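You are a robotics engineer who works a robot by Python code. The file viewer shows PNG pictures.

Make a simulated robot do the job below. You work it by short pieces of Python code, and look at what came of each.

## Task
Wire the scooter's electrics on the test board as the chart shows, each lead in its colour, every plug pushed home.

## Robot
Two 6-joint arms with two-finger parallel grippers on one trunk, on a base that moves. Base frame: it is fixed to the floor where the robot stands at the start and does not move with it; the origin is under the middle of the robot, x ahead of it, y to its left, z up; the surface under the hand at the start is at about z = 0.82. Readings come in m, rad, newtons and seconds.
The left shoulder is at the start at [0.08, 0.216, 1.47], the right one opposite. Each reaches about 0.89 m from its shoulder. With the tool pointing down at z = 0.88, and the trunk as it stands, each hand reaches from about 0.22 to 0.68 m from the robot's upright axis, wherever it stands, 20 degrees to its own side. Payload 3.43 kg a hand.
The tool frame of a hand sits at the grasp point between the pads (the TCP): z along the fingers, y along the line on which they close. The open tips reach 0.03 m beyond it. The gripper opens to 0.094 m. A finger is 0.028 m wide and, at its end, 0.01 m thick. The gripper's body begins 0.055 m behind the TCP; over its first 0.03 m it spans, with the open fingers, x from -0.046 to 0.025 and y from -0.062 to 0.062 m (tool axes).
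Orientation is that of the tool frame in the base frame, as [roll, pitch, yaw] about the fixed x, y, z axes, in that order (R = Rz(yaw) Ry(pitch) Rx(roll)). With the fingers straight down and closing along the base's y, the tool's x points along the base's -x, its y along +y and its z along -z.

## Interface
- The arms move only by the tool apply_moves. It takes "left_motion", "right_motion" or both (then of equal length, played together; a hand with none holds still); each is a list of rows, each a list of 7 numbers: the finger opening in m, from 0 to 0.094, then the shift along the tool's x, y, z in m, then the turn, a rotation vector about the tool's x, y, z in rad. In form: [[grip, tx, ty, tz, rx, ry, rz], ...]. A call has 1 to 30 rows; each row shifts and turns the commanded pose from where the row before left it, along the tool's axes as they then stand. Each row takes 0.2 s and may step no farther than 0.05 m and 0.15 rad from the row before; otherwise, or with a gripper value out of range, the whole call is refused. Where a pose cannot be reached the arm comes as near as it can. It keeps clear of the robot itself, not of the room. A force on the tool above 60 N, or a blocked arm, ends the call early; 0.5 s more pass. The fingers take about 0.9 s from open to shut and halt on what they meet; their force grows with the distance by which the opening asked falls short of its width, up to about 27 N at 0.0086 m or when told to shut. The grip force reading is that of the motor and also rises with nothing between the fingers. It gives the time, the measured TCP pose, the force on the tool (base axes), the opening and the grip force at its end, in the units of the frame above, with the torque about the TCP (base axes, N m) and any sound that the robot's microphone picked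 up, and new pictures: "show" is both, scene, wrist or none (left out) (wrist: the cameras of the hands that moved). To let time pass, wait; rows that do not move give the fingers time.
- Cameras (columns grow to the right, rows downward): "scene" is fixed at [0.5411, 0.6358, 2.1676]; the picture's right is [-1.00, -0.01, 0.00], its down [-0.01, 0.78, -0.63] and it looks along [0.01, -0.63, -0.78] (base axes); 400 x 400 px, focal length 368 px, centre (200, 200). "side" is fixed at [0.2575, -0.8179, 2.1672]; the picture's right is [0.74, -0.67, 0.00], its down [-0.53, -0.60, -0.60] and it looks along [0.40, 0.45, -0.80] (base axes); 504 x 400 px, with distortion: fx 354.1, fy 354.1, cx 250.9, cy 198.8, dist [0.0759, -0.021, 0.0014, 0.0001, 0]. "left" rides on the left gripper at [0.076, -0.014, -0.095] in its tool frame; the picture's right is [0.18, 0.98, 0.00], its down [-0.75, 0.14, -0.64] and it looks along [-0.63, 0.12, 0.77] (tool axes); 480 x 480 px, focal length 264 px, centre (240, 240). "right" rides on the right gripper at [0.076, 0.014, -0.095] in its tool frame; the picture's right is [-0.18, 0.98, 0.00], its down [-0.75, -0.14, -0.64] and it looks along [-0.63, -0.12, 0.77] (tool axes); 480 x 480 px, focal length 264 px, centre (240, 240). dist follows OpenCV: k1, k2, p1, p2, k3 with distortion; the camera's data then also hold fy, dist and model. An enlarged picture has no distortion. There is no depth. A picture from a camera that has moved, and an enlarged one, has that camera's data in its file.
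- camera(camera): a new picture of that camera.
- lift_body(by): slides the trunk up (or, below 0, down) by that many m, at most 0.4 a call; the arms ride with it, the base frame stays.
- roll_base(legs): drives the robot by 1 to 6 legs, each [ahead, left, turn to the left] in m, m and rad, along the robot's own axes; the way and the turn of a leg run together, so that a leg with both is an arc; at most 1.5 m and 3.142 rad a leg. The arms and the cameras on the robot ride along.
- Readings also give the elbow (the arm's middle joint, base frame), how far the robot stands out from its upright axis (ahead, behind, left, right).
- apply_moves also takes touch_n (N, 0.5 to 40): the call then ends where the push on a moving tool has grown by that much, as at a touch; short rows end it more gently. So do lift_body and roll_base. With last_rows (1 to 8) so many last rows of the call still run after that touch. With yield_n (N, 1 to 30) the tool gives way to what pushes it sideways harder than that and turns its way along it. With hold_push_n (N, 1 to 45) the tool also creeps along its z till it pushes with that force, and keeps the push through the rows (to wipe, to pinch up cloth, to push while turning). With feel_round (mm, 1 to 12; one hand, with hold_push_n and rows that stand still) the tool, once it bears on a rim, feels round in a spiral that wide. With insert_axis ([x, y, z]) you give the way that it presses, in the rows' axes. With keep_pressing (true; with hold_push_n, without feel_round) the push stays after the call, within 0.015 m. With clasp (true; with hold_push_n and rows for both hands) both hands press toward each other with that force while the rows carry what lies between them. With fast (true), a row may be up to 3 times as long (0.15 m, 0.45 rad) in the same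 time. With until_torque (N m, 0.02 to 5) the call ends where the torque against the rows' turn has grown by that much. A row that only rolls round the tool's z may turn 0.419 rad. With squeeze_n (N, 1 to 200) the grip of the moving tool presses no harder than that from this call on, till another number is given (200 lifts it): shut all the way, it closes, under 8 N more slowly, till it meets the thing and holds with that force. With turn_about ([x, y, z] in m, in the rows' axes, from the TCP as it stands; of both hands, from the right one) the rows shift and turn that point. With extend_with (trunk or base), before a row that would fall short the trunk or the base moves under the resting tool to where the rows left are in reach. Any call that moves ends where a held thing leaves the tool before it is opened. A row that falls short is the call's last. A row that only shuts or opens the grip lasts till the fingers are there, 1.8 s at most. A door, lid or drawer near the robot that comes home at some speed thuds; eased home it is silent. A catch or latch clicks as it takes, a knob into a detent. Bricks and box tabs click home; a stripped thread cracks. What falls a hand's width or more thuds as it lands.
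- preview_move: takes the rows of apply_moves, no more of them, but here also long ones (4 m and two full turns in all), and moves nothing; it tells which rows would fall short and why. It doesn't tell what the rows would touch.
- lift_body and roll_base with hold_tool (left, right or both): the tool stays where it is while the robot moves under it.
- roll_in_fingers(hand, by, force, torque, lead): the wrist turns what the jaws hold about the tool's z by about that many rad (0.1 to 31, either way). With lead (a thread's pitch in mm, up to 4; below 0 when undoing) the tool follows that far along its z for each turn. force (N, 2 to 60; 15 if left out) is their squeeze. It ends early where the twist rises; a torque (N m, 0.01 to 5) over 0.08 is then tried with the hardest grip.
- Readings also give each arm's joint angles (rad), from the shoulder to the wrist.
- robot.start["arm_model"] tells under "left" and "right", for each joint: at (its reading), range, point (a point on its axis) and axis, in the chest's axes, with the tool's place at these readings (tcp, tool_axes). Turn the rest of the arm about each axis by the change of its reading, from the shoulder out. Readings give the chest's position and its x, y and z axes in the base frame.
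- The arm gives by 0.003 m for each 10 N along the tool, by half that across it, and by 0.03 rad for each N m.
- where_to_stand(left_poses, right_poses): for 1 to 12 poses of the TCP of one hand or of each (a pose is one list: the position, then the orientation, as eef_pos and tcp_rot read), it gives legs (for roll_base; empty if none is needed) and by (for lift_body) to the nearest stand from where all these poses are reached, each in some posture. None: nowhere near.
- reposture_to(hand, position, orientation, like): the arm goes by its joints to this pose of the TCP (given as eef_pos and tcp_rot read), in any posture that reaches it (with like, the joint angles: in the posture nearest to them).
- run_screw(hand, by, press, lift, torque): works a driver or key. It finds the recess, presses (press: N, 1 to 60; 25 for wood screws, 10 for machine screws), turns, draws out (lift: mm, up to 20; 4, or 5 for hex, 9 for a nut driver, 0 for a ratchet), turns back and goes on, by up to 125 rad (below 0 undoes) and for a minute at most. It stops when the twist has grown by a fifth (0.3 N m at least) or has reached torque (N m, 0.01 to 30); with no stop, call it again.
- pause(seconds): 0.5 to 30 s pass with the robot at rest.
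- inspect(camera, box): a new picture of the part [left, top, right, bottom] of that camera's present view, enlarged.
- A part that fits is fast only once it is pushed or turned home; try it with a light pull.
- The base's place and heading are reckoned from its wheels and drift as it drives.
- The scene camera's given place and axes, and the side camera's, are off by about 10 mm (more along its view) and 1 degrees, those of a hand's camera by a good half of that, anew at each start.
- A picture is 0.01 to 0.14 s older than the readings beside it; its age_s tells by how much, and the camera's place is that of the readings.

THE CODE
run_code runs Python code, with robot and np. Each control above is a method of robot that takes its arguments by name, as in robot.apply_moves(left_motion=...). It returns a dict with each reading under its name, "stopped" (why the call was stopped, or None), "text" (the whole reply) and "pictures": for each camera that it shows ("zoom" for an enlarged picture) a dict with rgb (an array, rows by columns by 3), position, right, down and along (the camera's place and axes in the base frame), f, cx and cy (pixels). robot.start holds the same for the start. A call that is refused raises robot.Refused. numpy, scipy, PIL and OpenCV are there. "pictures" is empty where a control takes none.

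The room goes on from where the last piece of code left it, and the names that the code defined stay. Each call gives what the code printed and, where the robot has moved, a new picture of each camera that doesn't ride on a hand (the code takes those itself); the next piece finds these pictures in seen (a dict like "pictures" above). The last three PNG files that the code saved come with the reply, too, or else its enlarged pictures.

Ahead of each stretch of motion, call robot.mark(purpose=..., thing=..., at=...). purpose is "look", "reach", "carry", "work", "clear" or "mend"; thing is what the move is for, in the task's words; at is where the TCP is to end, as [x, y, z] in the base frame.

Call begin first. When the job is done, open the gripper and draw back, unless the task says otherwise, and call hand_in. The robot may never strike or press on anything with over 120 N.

Request:
begin()

```text
The code runs in /workdir/runs/start0.
time: 0.0
left_eef_pos: [0.5559, 0.6143, 1.0989]
left_tcp_rot: [3.141, -0.001, -3.14]
left_contact_force: [0.5, 0.5, -0.2]
left_wrist_torque: [0.0, -0.04, -0.01]
left_grip_width: 0.0938
left_grasp_force: 0.2
left_joint angles: [0.696, 0.878, 0.0, 0.929, 0.0, -1.806, -0.696]
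left_elbow: [0.3128, 0.4088, 1.2655]
right_eef_pos: [0.4775, -0.1964, 0.9992]
right_tcp_rot: [-3.141, 0.0, 3.14]
right_contact_force: [-0.2, -0.1, 0.2]
right_wrist_torque: [0.01, 0.02, 0.01]
right_grip_width: 0.0941
right_grasp_force: 0.0
right_joint angles: [-0.051, 0.147, 0.0, 1.82, 0.0, -1.967, 0.051]
right_elbow: [0.1683, -0.2127, 1.1169]
trunk travel left (down, up): [-0.801, 0.039]
robot x, y, heading: [0.0021, 0.0003, 0.004]
stands out: [0.609, 0.332, 0.675, 0.304]
chest position: [0.0002, -0.0002, 1.4682]
chest axes: [[1.0, 0.0, -0.0002], [0.0, 1.0, -0.0001], [0.0002, 0.0001, 1.0]]
at 0 s; pictures: scene, side
```

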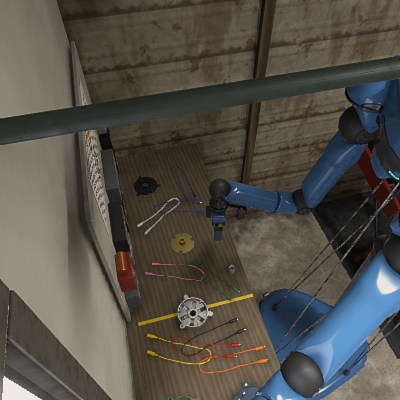

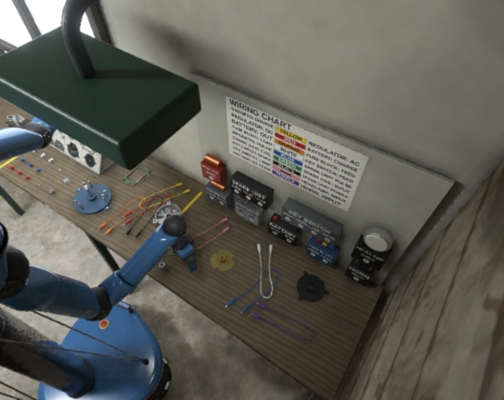

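```python
from PIL import Image
import json
print(robot.start.keys())
print({k:(v if k not in('pictures','text') else None) for k,v in robot.start.items()})
def save(p,name,s=1):
    im=Image.fromarray(p['rgb'])
    if s!=1: im=im.resize((int(im.width*s),int(im.height*s)),Image.LANCZOS)
    im.save(name)
r=robot.inspect(camera='side',box=[220,90,380,220]); z=r['pictures']['zoom']; print(z['rgb'].shape,{k:v for k,v in z.items() if k!='rgb'}); save(z,'a.png',2)
r=robot.inspect(camera='side',box=[190,140,310,250]); z=r['pictures']['zoom']; save(z,'b.png',2)
r=robot.inspect(camera='side',box=[270,185,400,300]); z=r['pictures']['zoom']; save(z,'c.png',2)
```

```text
dict_keys(['stopped', 'text', 'time', 'left_eef_pos', 'left_tcp_rot', 'left_contact_force', 'left_wrist_torque', 'left_grip_width', 'left_grasp_force', 'left_joint angles', 'left_elbow', 'right_eef_pos', 'right_tcp_rot', 'right_contact_force', 'right_wrist_torque', 'right_grip_width', 'right_grasp_force', 'right_joint angles', 'right_elbow', 'trunk travel left (down, up)', 'robot x, y, heading', 'stands out', 'chest position', 'chest axes', 'pictures', 'arm_model'])
{'stopped': None, 'text': None, 'time': 0.0, 'left_eef_pos': [0.5559, 0.6143, 1.0989], 'left_tcp_rot': [3.141, -0.001, -3.14], 'left_contact_force': [0.5, 0.5, -0.2], 'left_wrist_torque': [0.0, -0.04, -0.01], 'left_grip_width': 0.0938, 'left_grasp_force': 0.2, 'left_joint angles': [0.696, 0.878, 0.0, 0.929, 0.0, -1.806, -0.696], 'left_elbow': [0.3128, 0.4088, 1.2655], 'right_eef_pos': [0.4775, -0.1964, 0.9992], 'right_tcp_rot': [-3.141, 0.0, 3.14], 'right_contact_force': [-0.2, -0.1, 0.2], 'right_wrist_torque': [0.01, 0.02, 0.01], 'right_grip_width': 0.0941, 'right_grasp_force': 0.0, 'right_joint angles': [-0.051, 0.147, 0.0, 1.82, 0.0, -1.967, 0.051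], 'right_elbow': [0.1683, -0.2127, 1.1169], 'trunk travel left (down, up)': [-0.801, 0.039], 'robot x, y, heading': [0.0021, 0.0003, 0.004], 'stands out': [0.609, 0.332, 0.675, 0.304], 'chest position': [0.0002, -0.0002, 1.4682], 'chest axes': [[1.0, 0.0, -0.0002], [0.0, 1.0, -0.0001], [0.0002, 0.0001, 1.0]], 'pictures': None, 'arm_model': {'left': {'at': [0.69656, 0.8779, 0.0, 0.92939, 0.0, -1.80729, -0.69656], 'range': [[-1.8675, 1.8675], [-1.15192, 2.16421], [0.0, 0.0], [0.03491, 2.56563], [-2.86234, 2.86234], [-2.00713, 2.00713], [-3.00197, 3.00197]], 'point': [[0.0796, 0.2155, 0.1021], [0.0796, 0.2155, 0.0003], [0.1438, 0.2692, -0.0692], [0.3117, 0.4096, -0.2027], [0.3942, 0.4785, -0.2148], [0.5552, 0.6132, -0.1642], [0.5552, 0.6132, -0.2342]], 'axis': [[-0.0002, -0.0001, 1.0], [0.6415, -0.7671, 0.0001], [0.0, 0.0, 0.0], [0.6415, -0.7671, 0.0001], [-0.7457, -0.6237, -0.2346], [0.6415, -0.7671, 0.0], [-0.0003, -0.0002, 1.0]], 'slides': [False, False, False, False, False, False, False], 'tcp': [0.5553, 0.6132, -0.3692], 'tool_axes': [[-1.0, 0.0, -0.0003], [0.0, 1.0, 0.0002], [0.0003, 0.0002, -1.0]]}, 'right': {'at': [-0.04992, 0.14626, 0.0, 1.82125, 0.0, -1.96734, 0.04992], 'range': [[-1.8675, 1.8675], [-1.15192, 2.16421], [0.0, 0.0], [0.03491, 2.56563], [-2.86234, 2.86234], [-2.00713, 2.00713], [-3.00197, 3.00197]], 'point': [[0.0796, -0.2158, 0.1021], [0.0796, -0.2158, 0.0002], [0.0955, -0.215, -0.1074], [0.169, -0.2113, -0.353], [0.2769, -0.2059, -0.3478], [0.4758, -0.196, -0.2643], [0.4758, -0.196, -0.3343]], 'axis': [[0.0002, 0.0001, -1.0], [0.0499, -0.9988, -0.0001], [0.0, 0.0, 0.0], [0.0499, -0.9988, -0.0001], [0.9211, 0.046, 0.3866], [0.0499, -0.9988, 0.0], [0.0003, 0.0001, -1.0]], 'slides': [False, False, False, False, False, False, False], 'tcp': [0.4759, -0.196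, -0.4693], 'tool_axes': [[-1.0, 0.0, -0.0003], [0.0, 1.0, 0.0001], [0.0003, 0.0001, -1.0]]}}}
(396, 504, 3) {'position': array([ 0.2575, -0.8179,  2.1672]), 'right': array([ 0.7444, -0.6677,  0.    ]), 'down': array([-0.534 , -0.5953, -0.6005]), 'along': array([ 0.4009,  0.447 , -0.7997]), 'f': 1083.2, 'cx': 103.7, 'cy': 330.7, 'age_s': 0.048}
at 0 s; pictures: a.png, b.png, c.png
```

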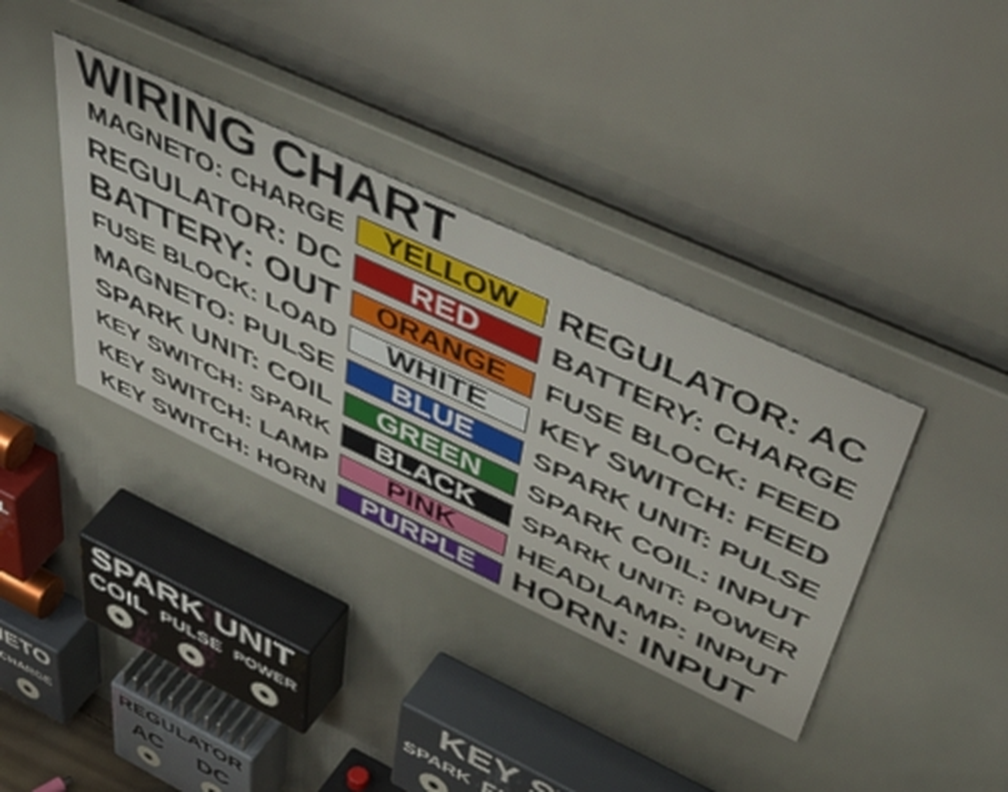

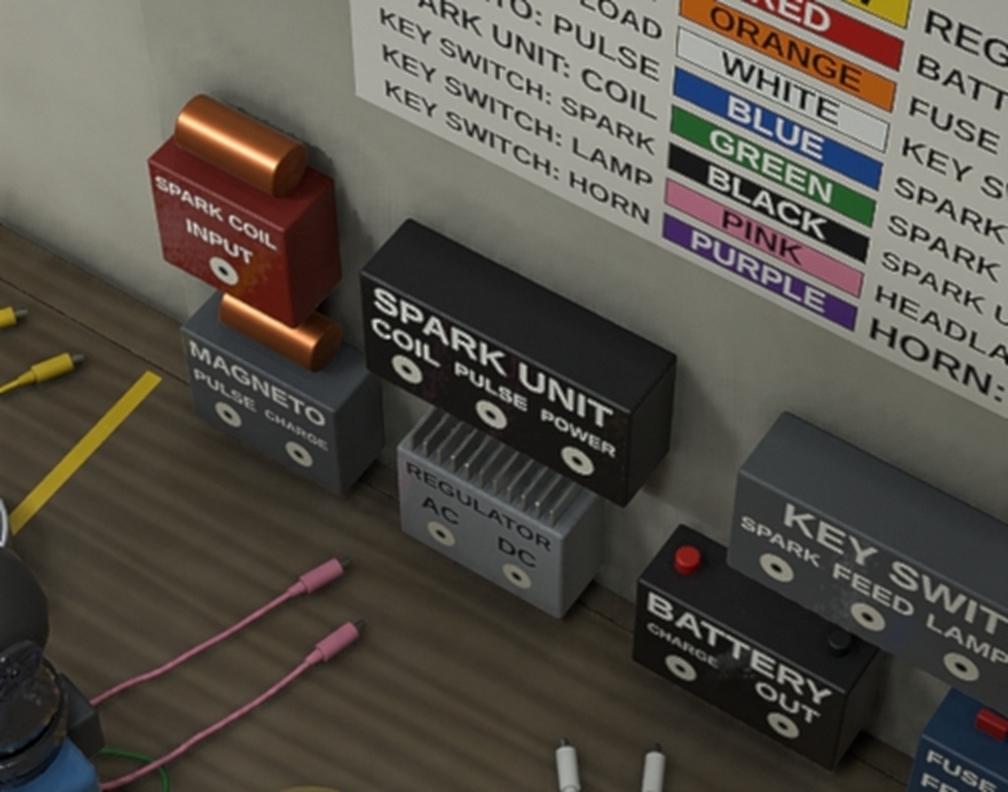

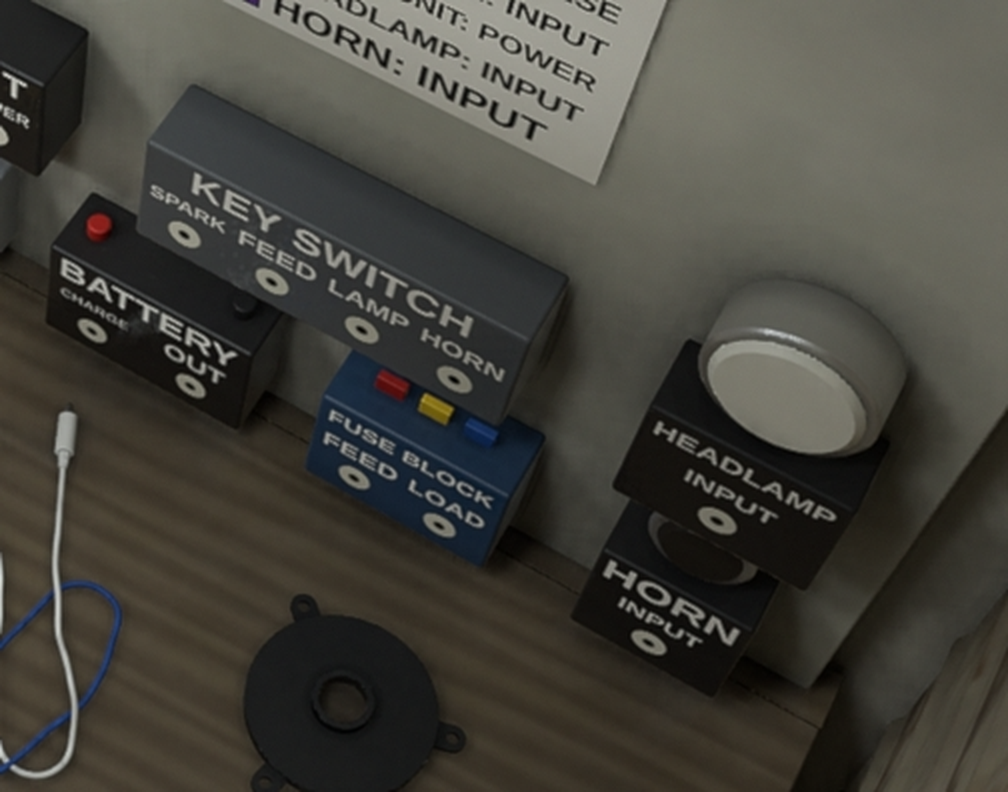

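```python
def zoom(cam,box,name,s=2):
    r=robot.inspect(camera=cam,box=box); z=r['pictures']['zoom']; save(z,name,s); return z
Z={}
Z['s1']=zoom('side',[200,230,340,350],'a.png')
Z['s2']=zoom('side',[90,155,240,280],'b.png')
Z['c1']=zoom('scene',[130,280,280,400],'c.png',2.5)
```

```text
at 0 s; pictures: a.png, b.png, c.png
```

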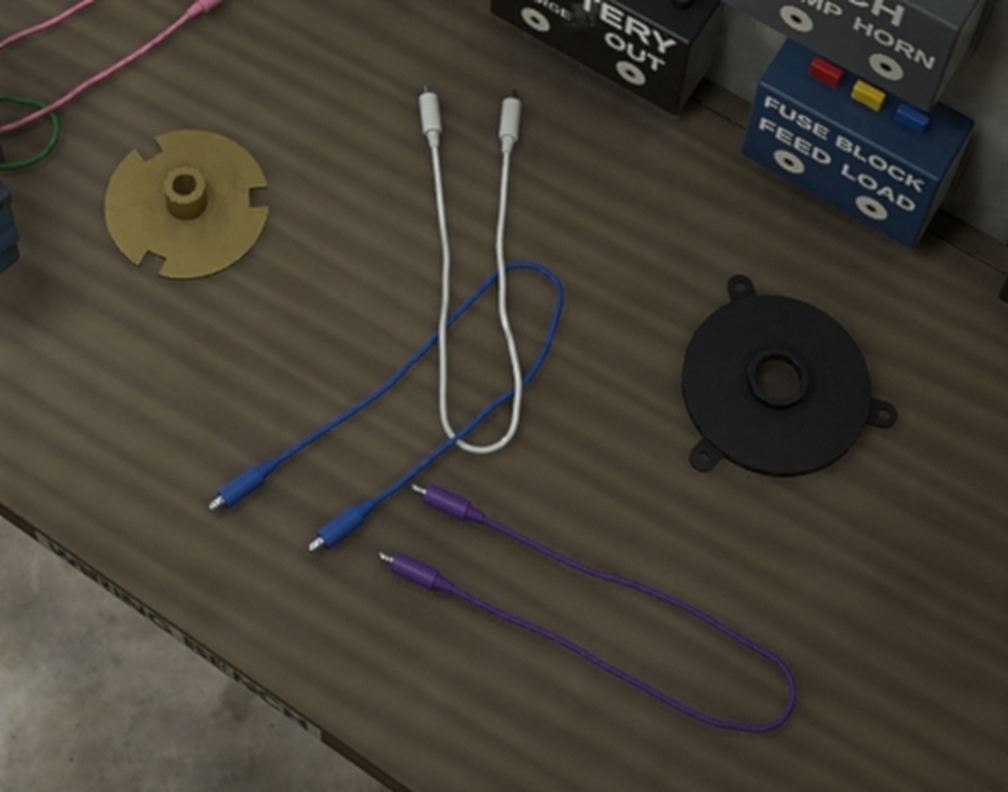

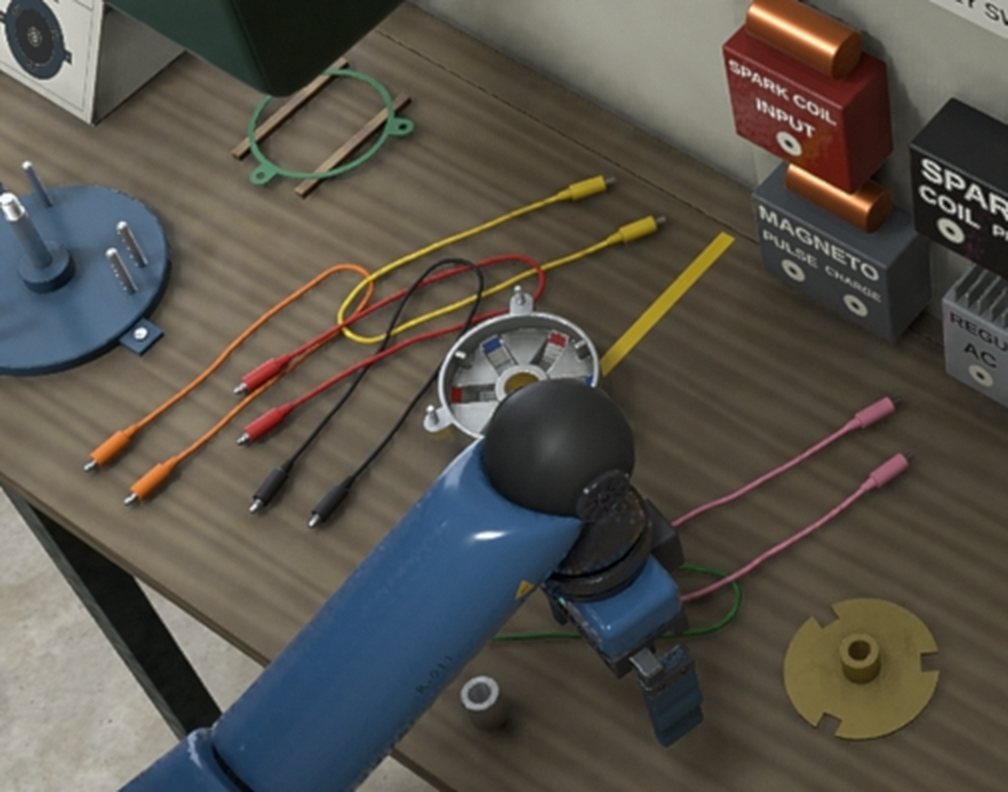

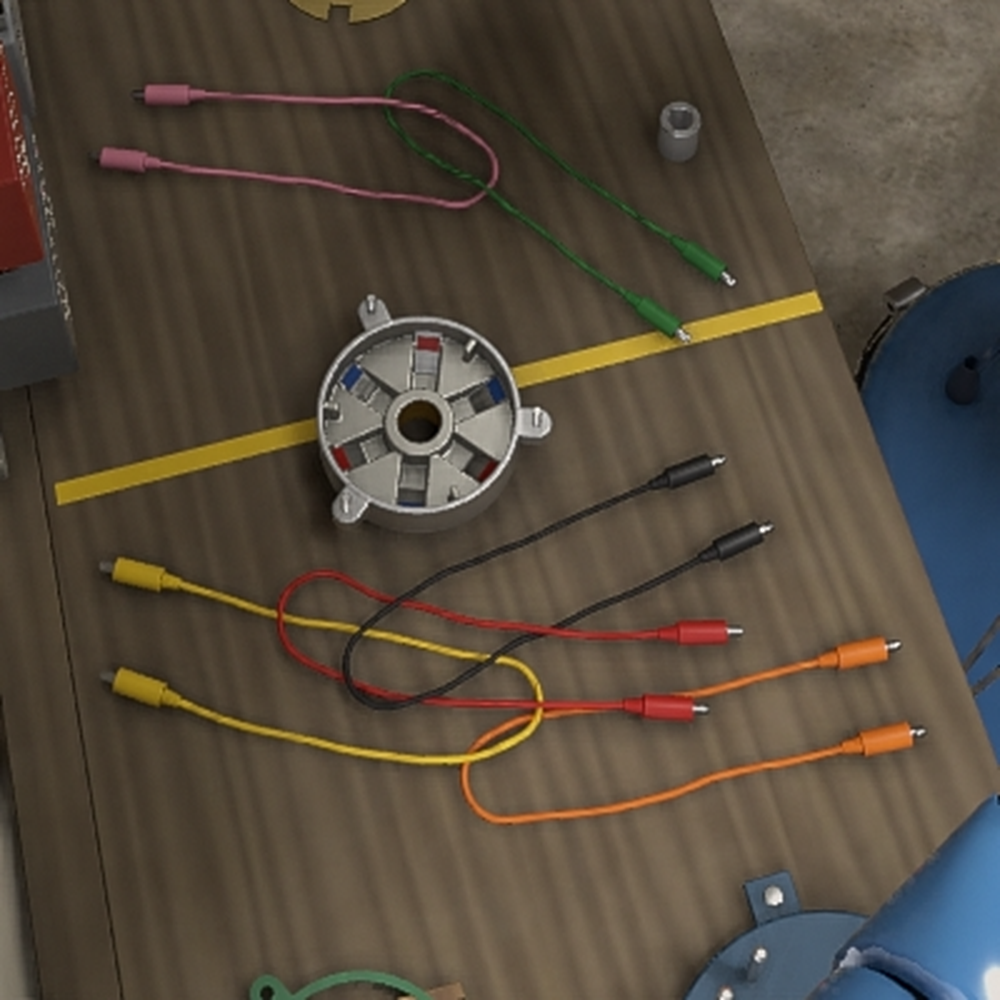

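```python
Z['c2']=zoom('scene',[110,160,260,310],'a.png',2.5)
r=robot.camera(camera='left'); save(r['pictures']['left'],'b.png',2); L0=r['pictures']['left']
r=robot.camera(camera='right'); save(r['pictures']['right'],'c.png',2); R0=r['pictures']['right']
print({k:v for k,v in R0.items() if k!='rgb'})
print({k:v for k,v in L0.items() if k!='rgb'})
```

```text
{'position': array([ 0.3999, -0.1837,  1.095 ]), 'right': array([ 1.845e-01,  9.828e-01, -1.000e-04]), 'down': array([ 0.7531, -0.1412,  0.6426]), 'along': array([ 0.6315, -0.1186, -0.7662]), 'f': 263.6, 'cx': 240.0, 'cy': 240.0, 'age_s': 0.038}
{'position': array([0.4799, 0.5999, 1.1937]), 'right': array([-1.834e-01,  9.830e-01,  5.000e-04]), 'down': array([0.7535, 0.1402, 0.6423]), 'along': array([ 0.6314,  0.1182, -0.7664]), 'f': 263.6, 'cx': 240.0, 'cy': 240.0, 'age_s': 0.05}
at 0 s; pictures: a.png, b.png, c.png
```

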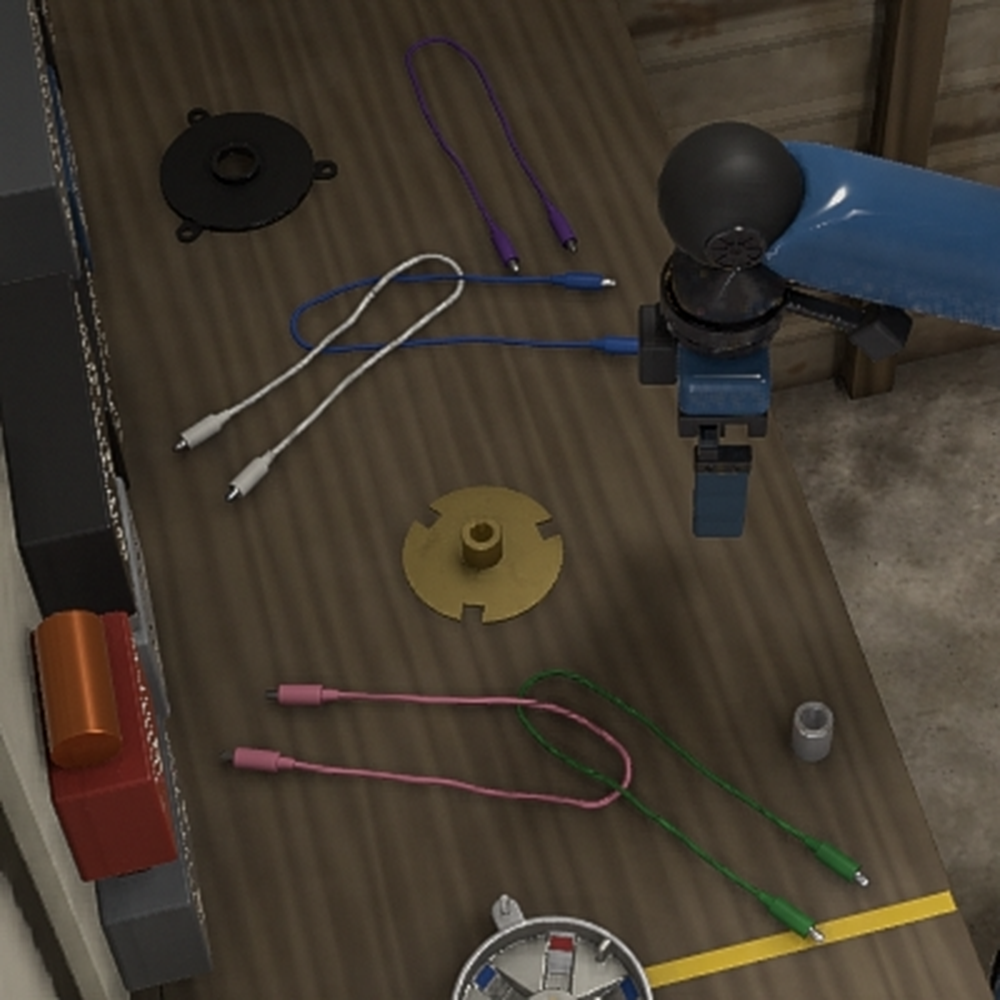

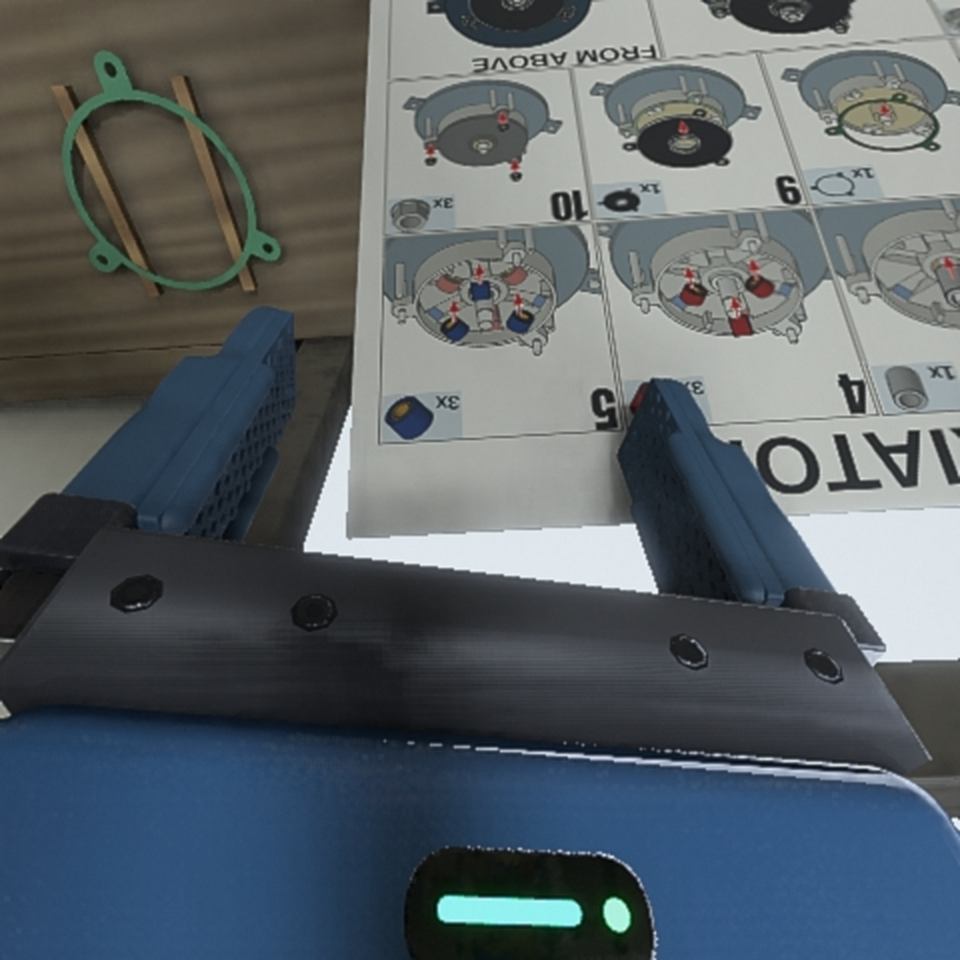

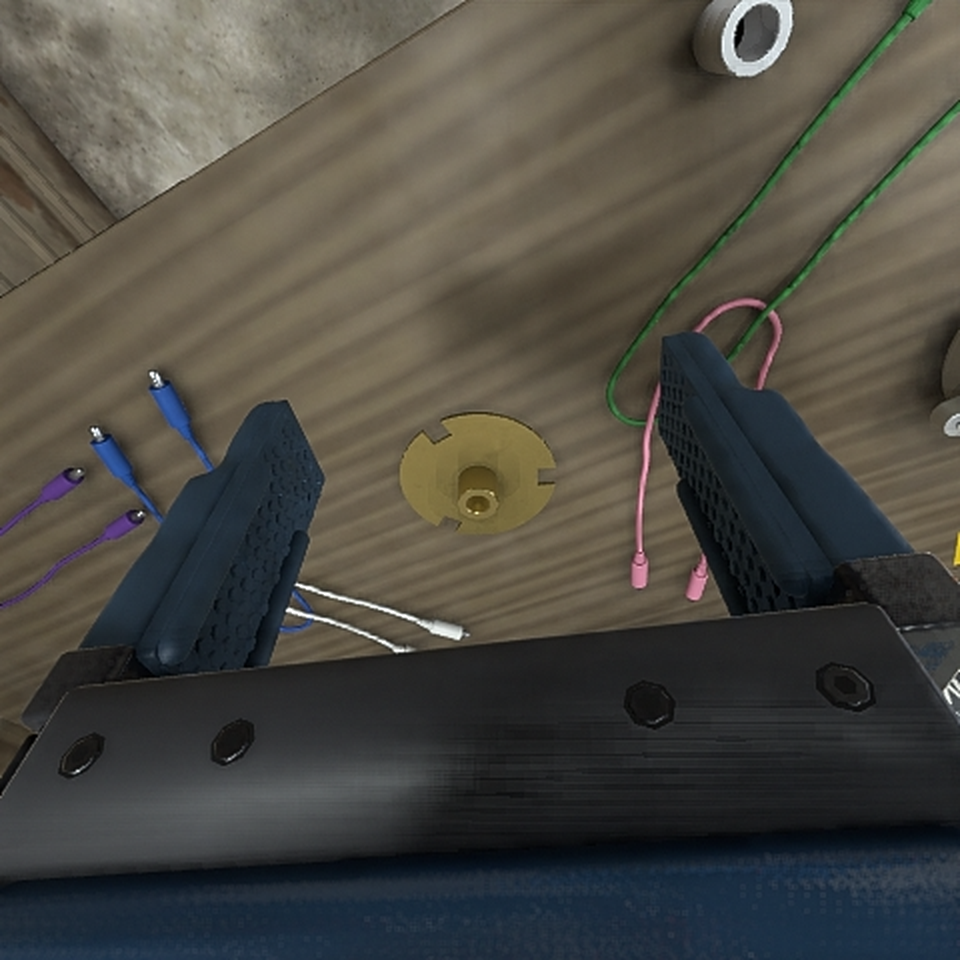

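```python
import cv2, pickle
from scipy.spatial.transform import Rotation as Rot
def camR(p): return np.array([p['right'],p['down'],p['along']],float)   # world->cam
def proj(p,P):
    P=np.asarray(P,float); q=(P-np.asarray(p['position']))@camR(p).T
    return np.stack([p['f']*q[...,0]/q[...,2]+p['cx'],p['f']*q[...,1]/q[...,2]+p['cy']],-1)
def ray(p,u,v):
    d=np.array([(u-p['cx'])/p['f'],(v-p['cy'])/p['f'],1.0])@camR(p); return np.asarray(p['position'],float),d/np.linalg.norm(d)
def onz(p,u,v,z):
    o,d=ray(p,u,v); return o+d*(z-o[2])/d[2]
def tri(rays):
    A=np.zeros((3,3));b=np.zeros(3)
    for o,d in rays:
        M=np.eye(3)-np.outer(d,d);A+=M;b+=M@o
    P=np.linalg.solve(A,b); return P,[np.linalg.norm(np.cross(P-o,d)) for o,d in rays]
def mosaic(cam,box,S=6):
    W,H,f0,cx0,cy0=(504,400,354.1,250.9,198.8) if cam=='side' else (400,400,368.,200.,200.)
    tw,th=W/S,H/S
    ow,oh=int((box[2]-box[0])*S),int((box[3]-box[1])*S)
    out=np.zeros((oh,ow,3),np.float32);wt=np.zeros((oh,ow),np.float32)
    M=dict(f=f0*S,cx=(cx0-box[0])*S,cy=(cy0-box[1])*S)
    nx=int(np.ceil((box[2]-box[0]-tw)/(tw*0.85)))+1; ny=int(np.ceil((box[3]-box[1]-th)/(th*0.85)))+1
    for x in np.linspace(box[0],max(box[0],box[2]-tw),max(nx,1)):
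        for y in np.linspace(box[1],max(box[1],box[3]-th),max(ny,1)):
            z=robot.inspect(camera=cam,box=[int(x),int(y),min(W,int(x)+int(tw)),min(H,int(y)+int(th))])['pictures']['zoom']
            s=M['f']/z['f']
            A=np.array([[s,0,M['cx']-s*z['cx']+0.5*s-0.5],[0,s,M['cy']-s*z['cy']+0.5*s-0.5]])
            h,w=z['rgb'].shape[:2]
            ww=np.minimum.outer(np.minimum(np.arange(h),np.arange(h)[::-1]),np.minimum(np.arange(w),np.arange(w)[::-1])).astype(np.float32)
            ww=np.minimum(ww,25)
            W_=cv2.warpAffine(ww,A,(ow,oh))
            out+=cv2.warpAffine(z['rgb'].astype(np.float32),A,(ow,oh),flags=cv2.INTER_CUBIC,borderMode=cv2.BORDER_REPLICATE)*W_[...,None]; wt+=W_
    for k in('position','right','down','along'): M[k]=np.array(z[k],float)
    M['rgb']=np.clip(out/np.maximum(wt,1e-6)[...,None],0,255).astype(np.uint8)
    return M
import time
t=time.time()
MS=mosaic('side',[80,130,400,370]); MC=mosaic('scene',[90,140,290,400]); print(time.time()-t)
def planeview(p,O,ex,ey,w,h,res):
    u,v=np.meshgrid((np.arange(int(w/res))+.5)*res,(np.arange(int(h/res))+.5)*res)
    P=np.asarray(O)+u[...,None]*np.asarray(ex)+v[...,None]*np.asarray(ey)
    q=(proj(p,P)-0.5).astype(np.float32)
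    return cv2.remap(p['rgb'],q[...,0],q[...,1],cv2.INTER_CUBIC)
def topview(p,z=0.826,x0=0.25,x1=1.05,y0=-0.95,y1=0.55,res=0.001,grid=True):
    im=planeview(p,[x1,y1,z],[0,-1,0],[-1,0,0],y1-y0,x1-x0,res).copy()
    if grid:
        for x in np.arange(np.ceil(x0*10),x1*10)/10:
            r=int((x1-x)/res); cv2.line(im,(0,r),(15,r),(255,255,0),1); cv2.putText(im,'%.1f'%x,(16,r+4),0,0.4,(255,255,0))
            for y in np.arange(np.ceil(y0*10),y1*10)/10:
                c=int((y1-y)/res); cv2.drawMarker(im,(c,r),(0,255,255),0,6,1)
        for y in np.arange(np.ceil(y0*10),y1*10)/10:
            c=int((y1-y)/res); cv2.putText(im,'%.1f'%y,(c-12,12),0,0.4,(255,255,0))
    return im
Image.fromarray(topview(MS)).save('a.png');Image.fromarray(topview(MC)).save('b.png')
print(robot.camera(camera='scene')['text'][:200])
```

```text
27.518516778945923
taken
at 0 s; pictures: a.png, b.png
```

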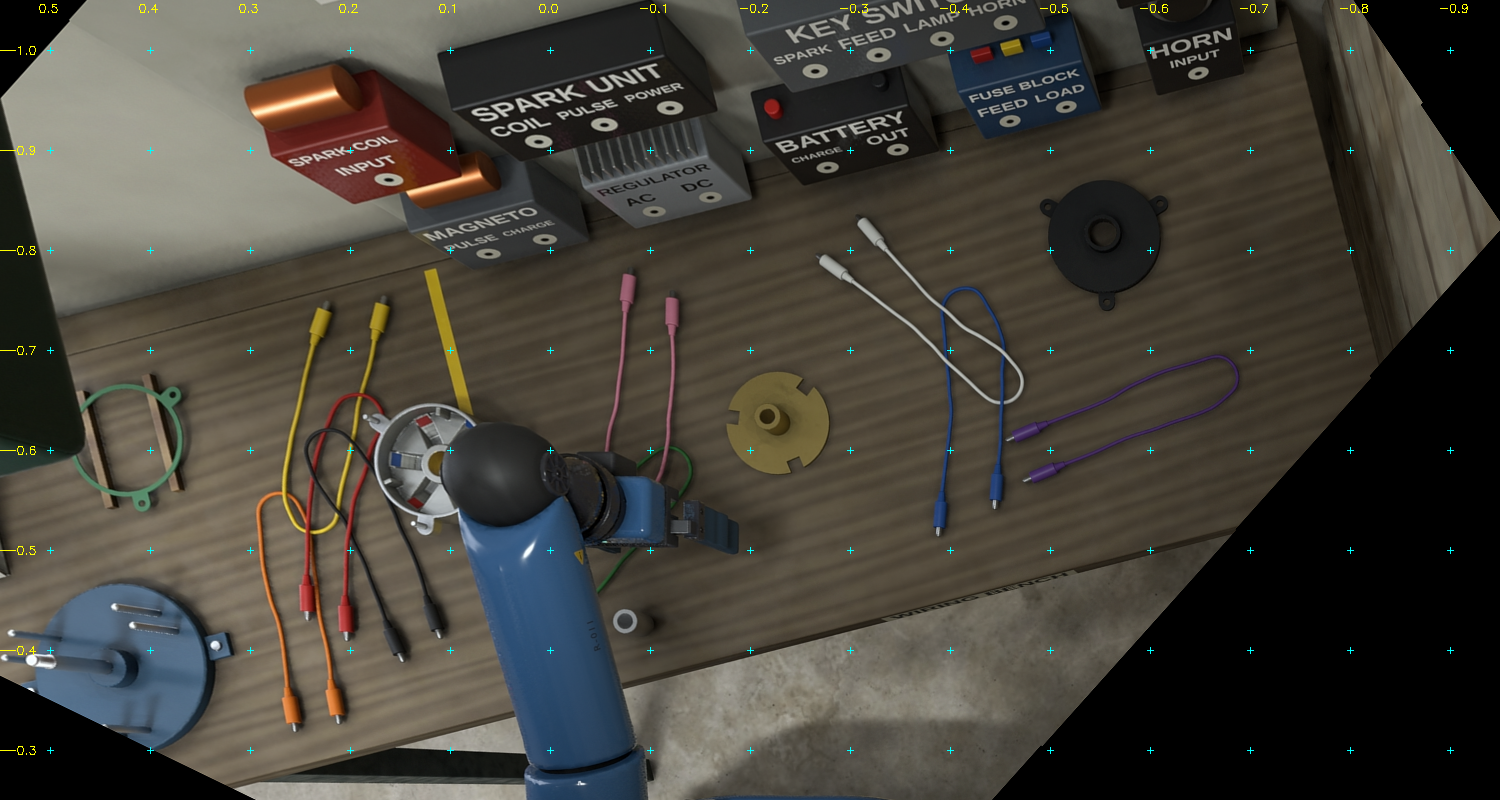

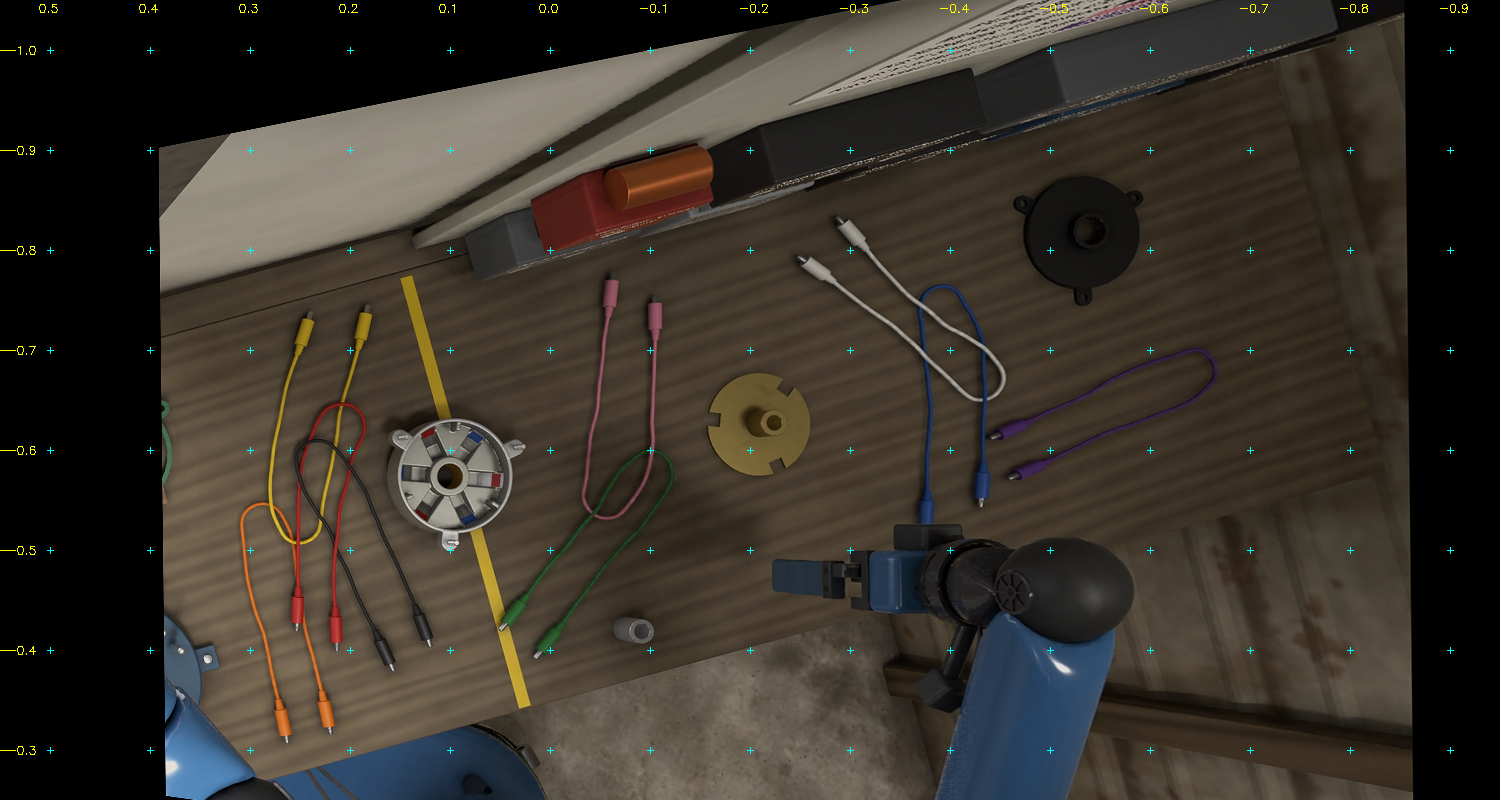

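```python
def crop(p,box,name,s=1):
    im=Image.fromarray(p['rgb']).crop(box)
    im=im.resize((int(im.width*s),int(im.height*s)),Image.LANCZOS); im.save(name)
# gripper seen from scene, rectified on the vertical plane y=-0.196
im=planeview(MC,[0.30,-0.196,1.30],[1,0,0],[0,0,-1],0.30,0.40,0.0004)
im2=planeview(MC,[0.30,-0.196+0.052,1.30],[1,0,0],[0,0,-1],0.30,0.40,0.0004)
Image.fromarray(np.hstack([im,im2])).save('a.png')
z=zoom('right',[0,130,240,370],'b.png',2); print(z['rgb'].shape)
z=zoom('right',[240,100,480,340],'c.png',2)
```

```text
(480, 480, 3)
at 0 s; pictures: a.png, b.png, c.png
```

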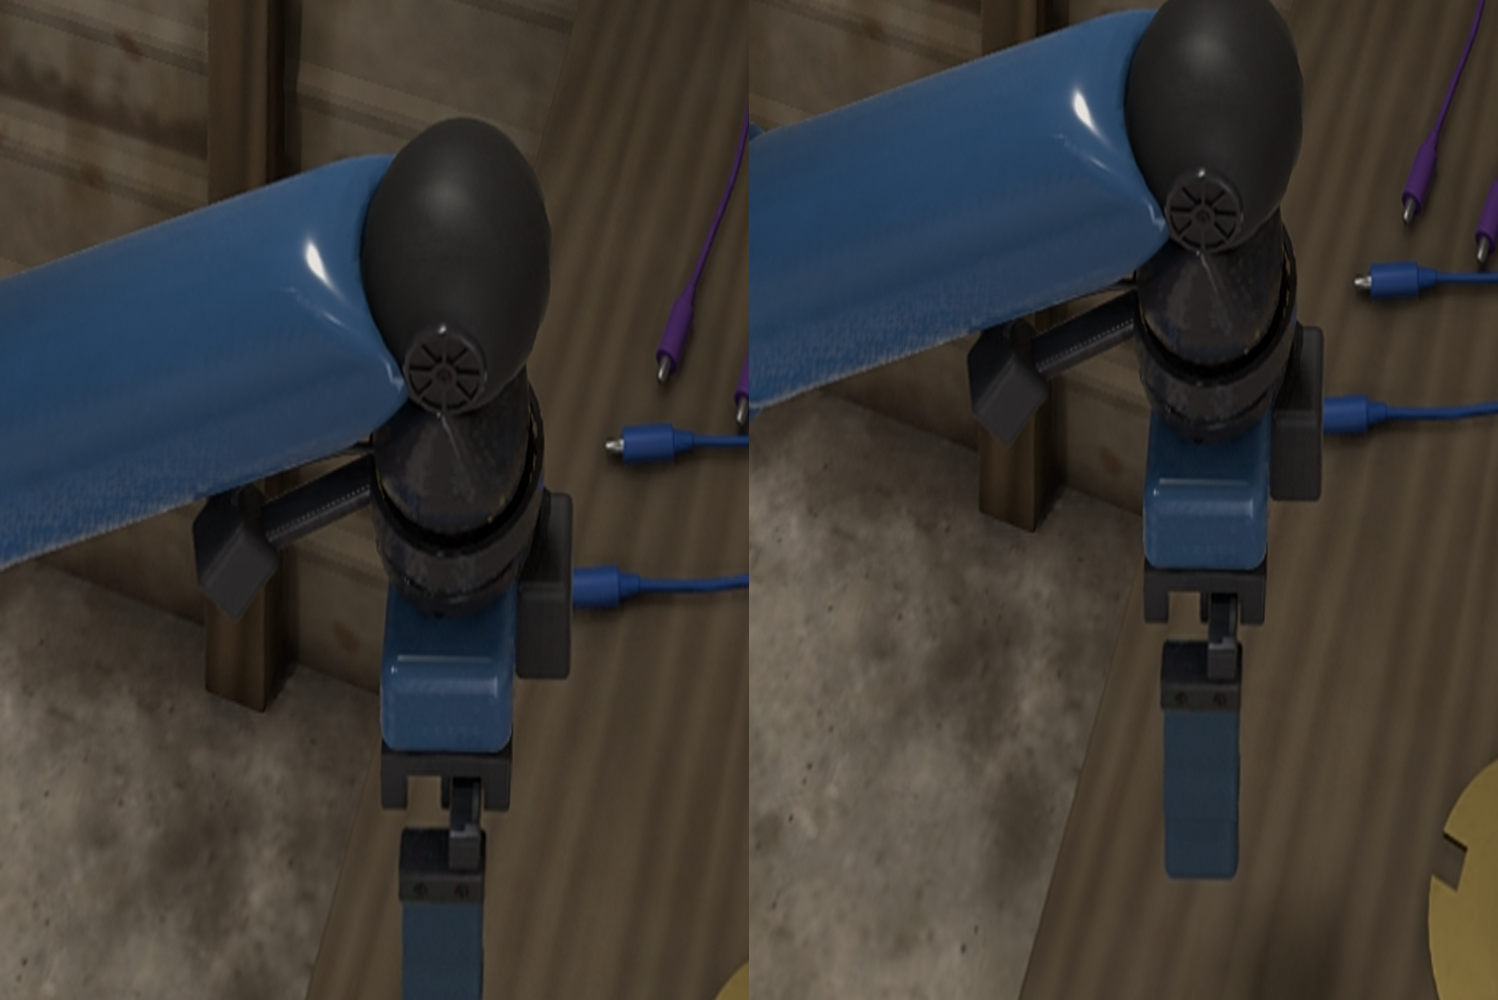

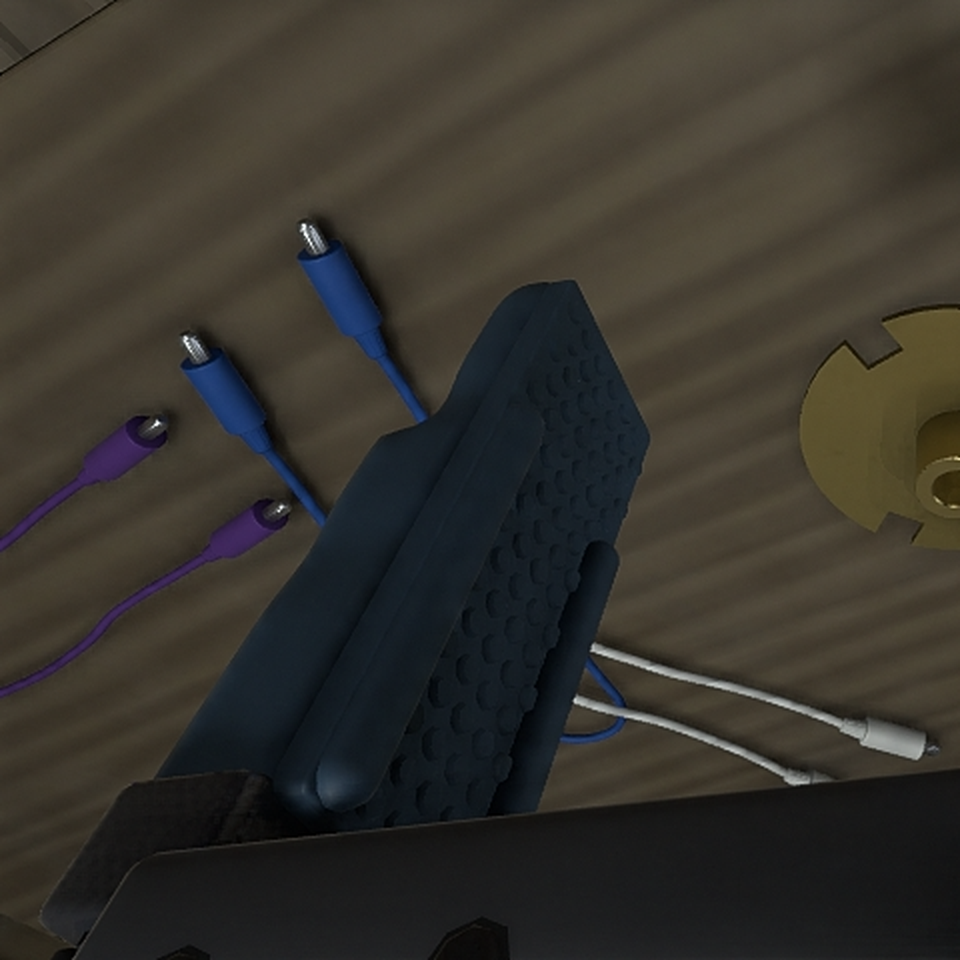

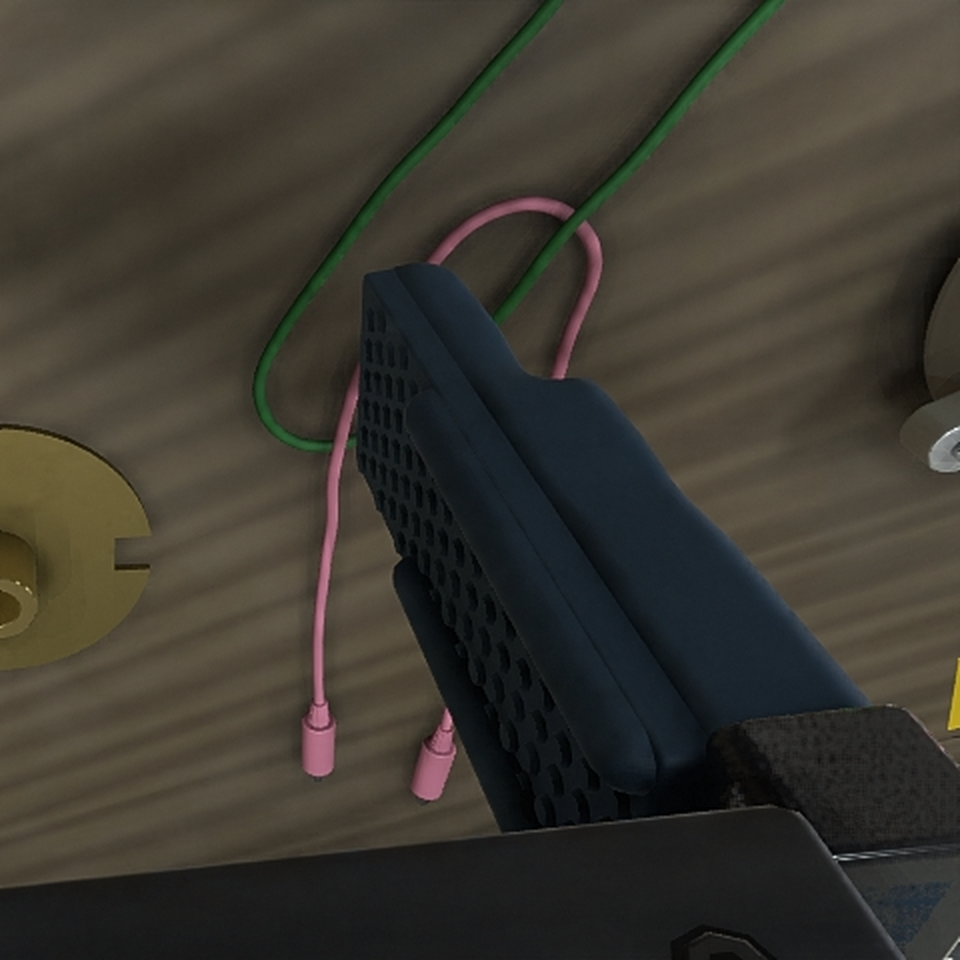

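```python
r=robot.camera(camera='right'); print(r.keys()); print({k:v for k,v in r['pictures']['right'].items() if k!='rgb'})
print(robot.start['text'])
print([m for m in dir(robot) if not m.startswith('_')])
zoom('side',[0,190,260,400],'a.png',2.5)
zoom('scene',[190,150,400,400],'b.png',2.5)
zoom('side',[0,80,150,230],'c.png',2)
```

```text
dict_keys(['stopped', 'text', 'taken', 'pictures'])
{'position': array([ 0.3999, -0.1837,  1.095 ]), 'right': array([ 1.845e-01,  9.828e-01, -1.000e-04]), 'down': array([ 0.7531, -0.1412,  0.6426]), 'along': array([ 0.6315, -0.1186, -0.7662]), 'f': 263.6, 'cx': 240.0, 'cy': 240.0, 'age_s': 0.038}
time: 0.0
left_eef_pos: [0.5559, 0.6143, 1.0989]
left_tcp_rot: [3.141, -0.001, -3.14]
left_contact_force: [0.5, 0.5, -0.2]
left_wrist_torque: [0.0, -0.04, -0.01]
left_grip_width: 0.0938
left_grasp_force: 0.2
left_joint angles: [0.696, 0.878, 0.0, 0.929, 0.0, -1.806, -0.696]
left_elbow: [0.3128, 0.4088, 1.2655]
right_eef_pos: [0.4775, -0.1964, 0.9992]
right_tcp_rot: [-3.141, 0.0, 3.14]
right_contact_force: [-0.2, -0.1, 0.2]
right_wrist_torque: [0.01, 0.02, 0.01]
right_grip_width: 0.0941
right_grasp_force: 0.0
right_joint angles: [-0.051, 0.147, 0.0, 1.82, 0.0, -1.967, 0.051]
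right_elbow: [0.1683, -0.2127, 1.1169]
trunk travel left (down, up): [-0.801, 0.039]
robot x, y, heading: [0.0021, 0.0003, 0.004]
stands out: [0.609, 0.332, 0.675, 0.304]
chest position: [0.0002, -0.0002, 1.4682]
chest axes: [[1.0, 0.0, -0.0002], [0.0, 1.0, -0.0001], [0.0002, 0.0001, 1.0]]
['Refused', 'start']
at 0 s; pictures: a.png, b.png, c.png
```

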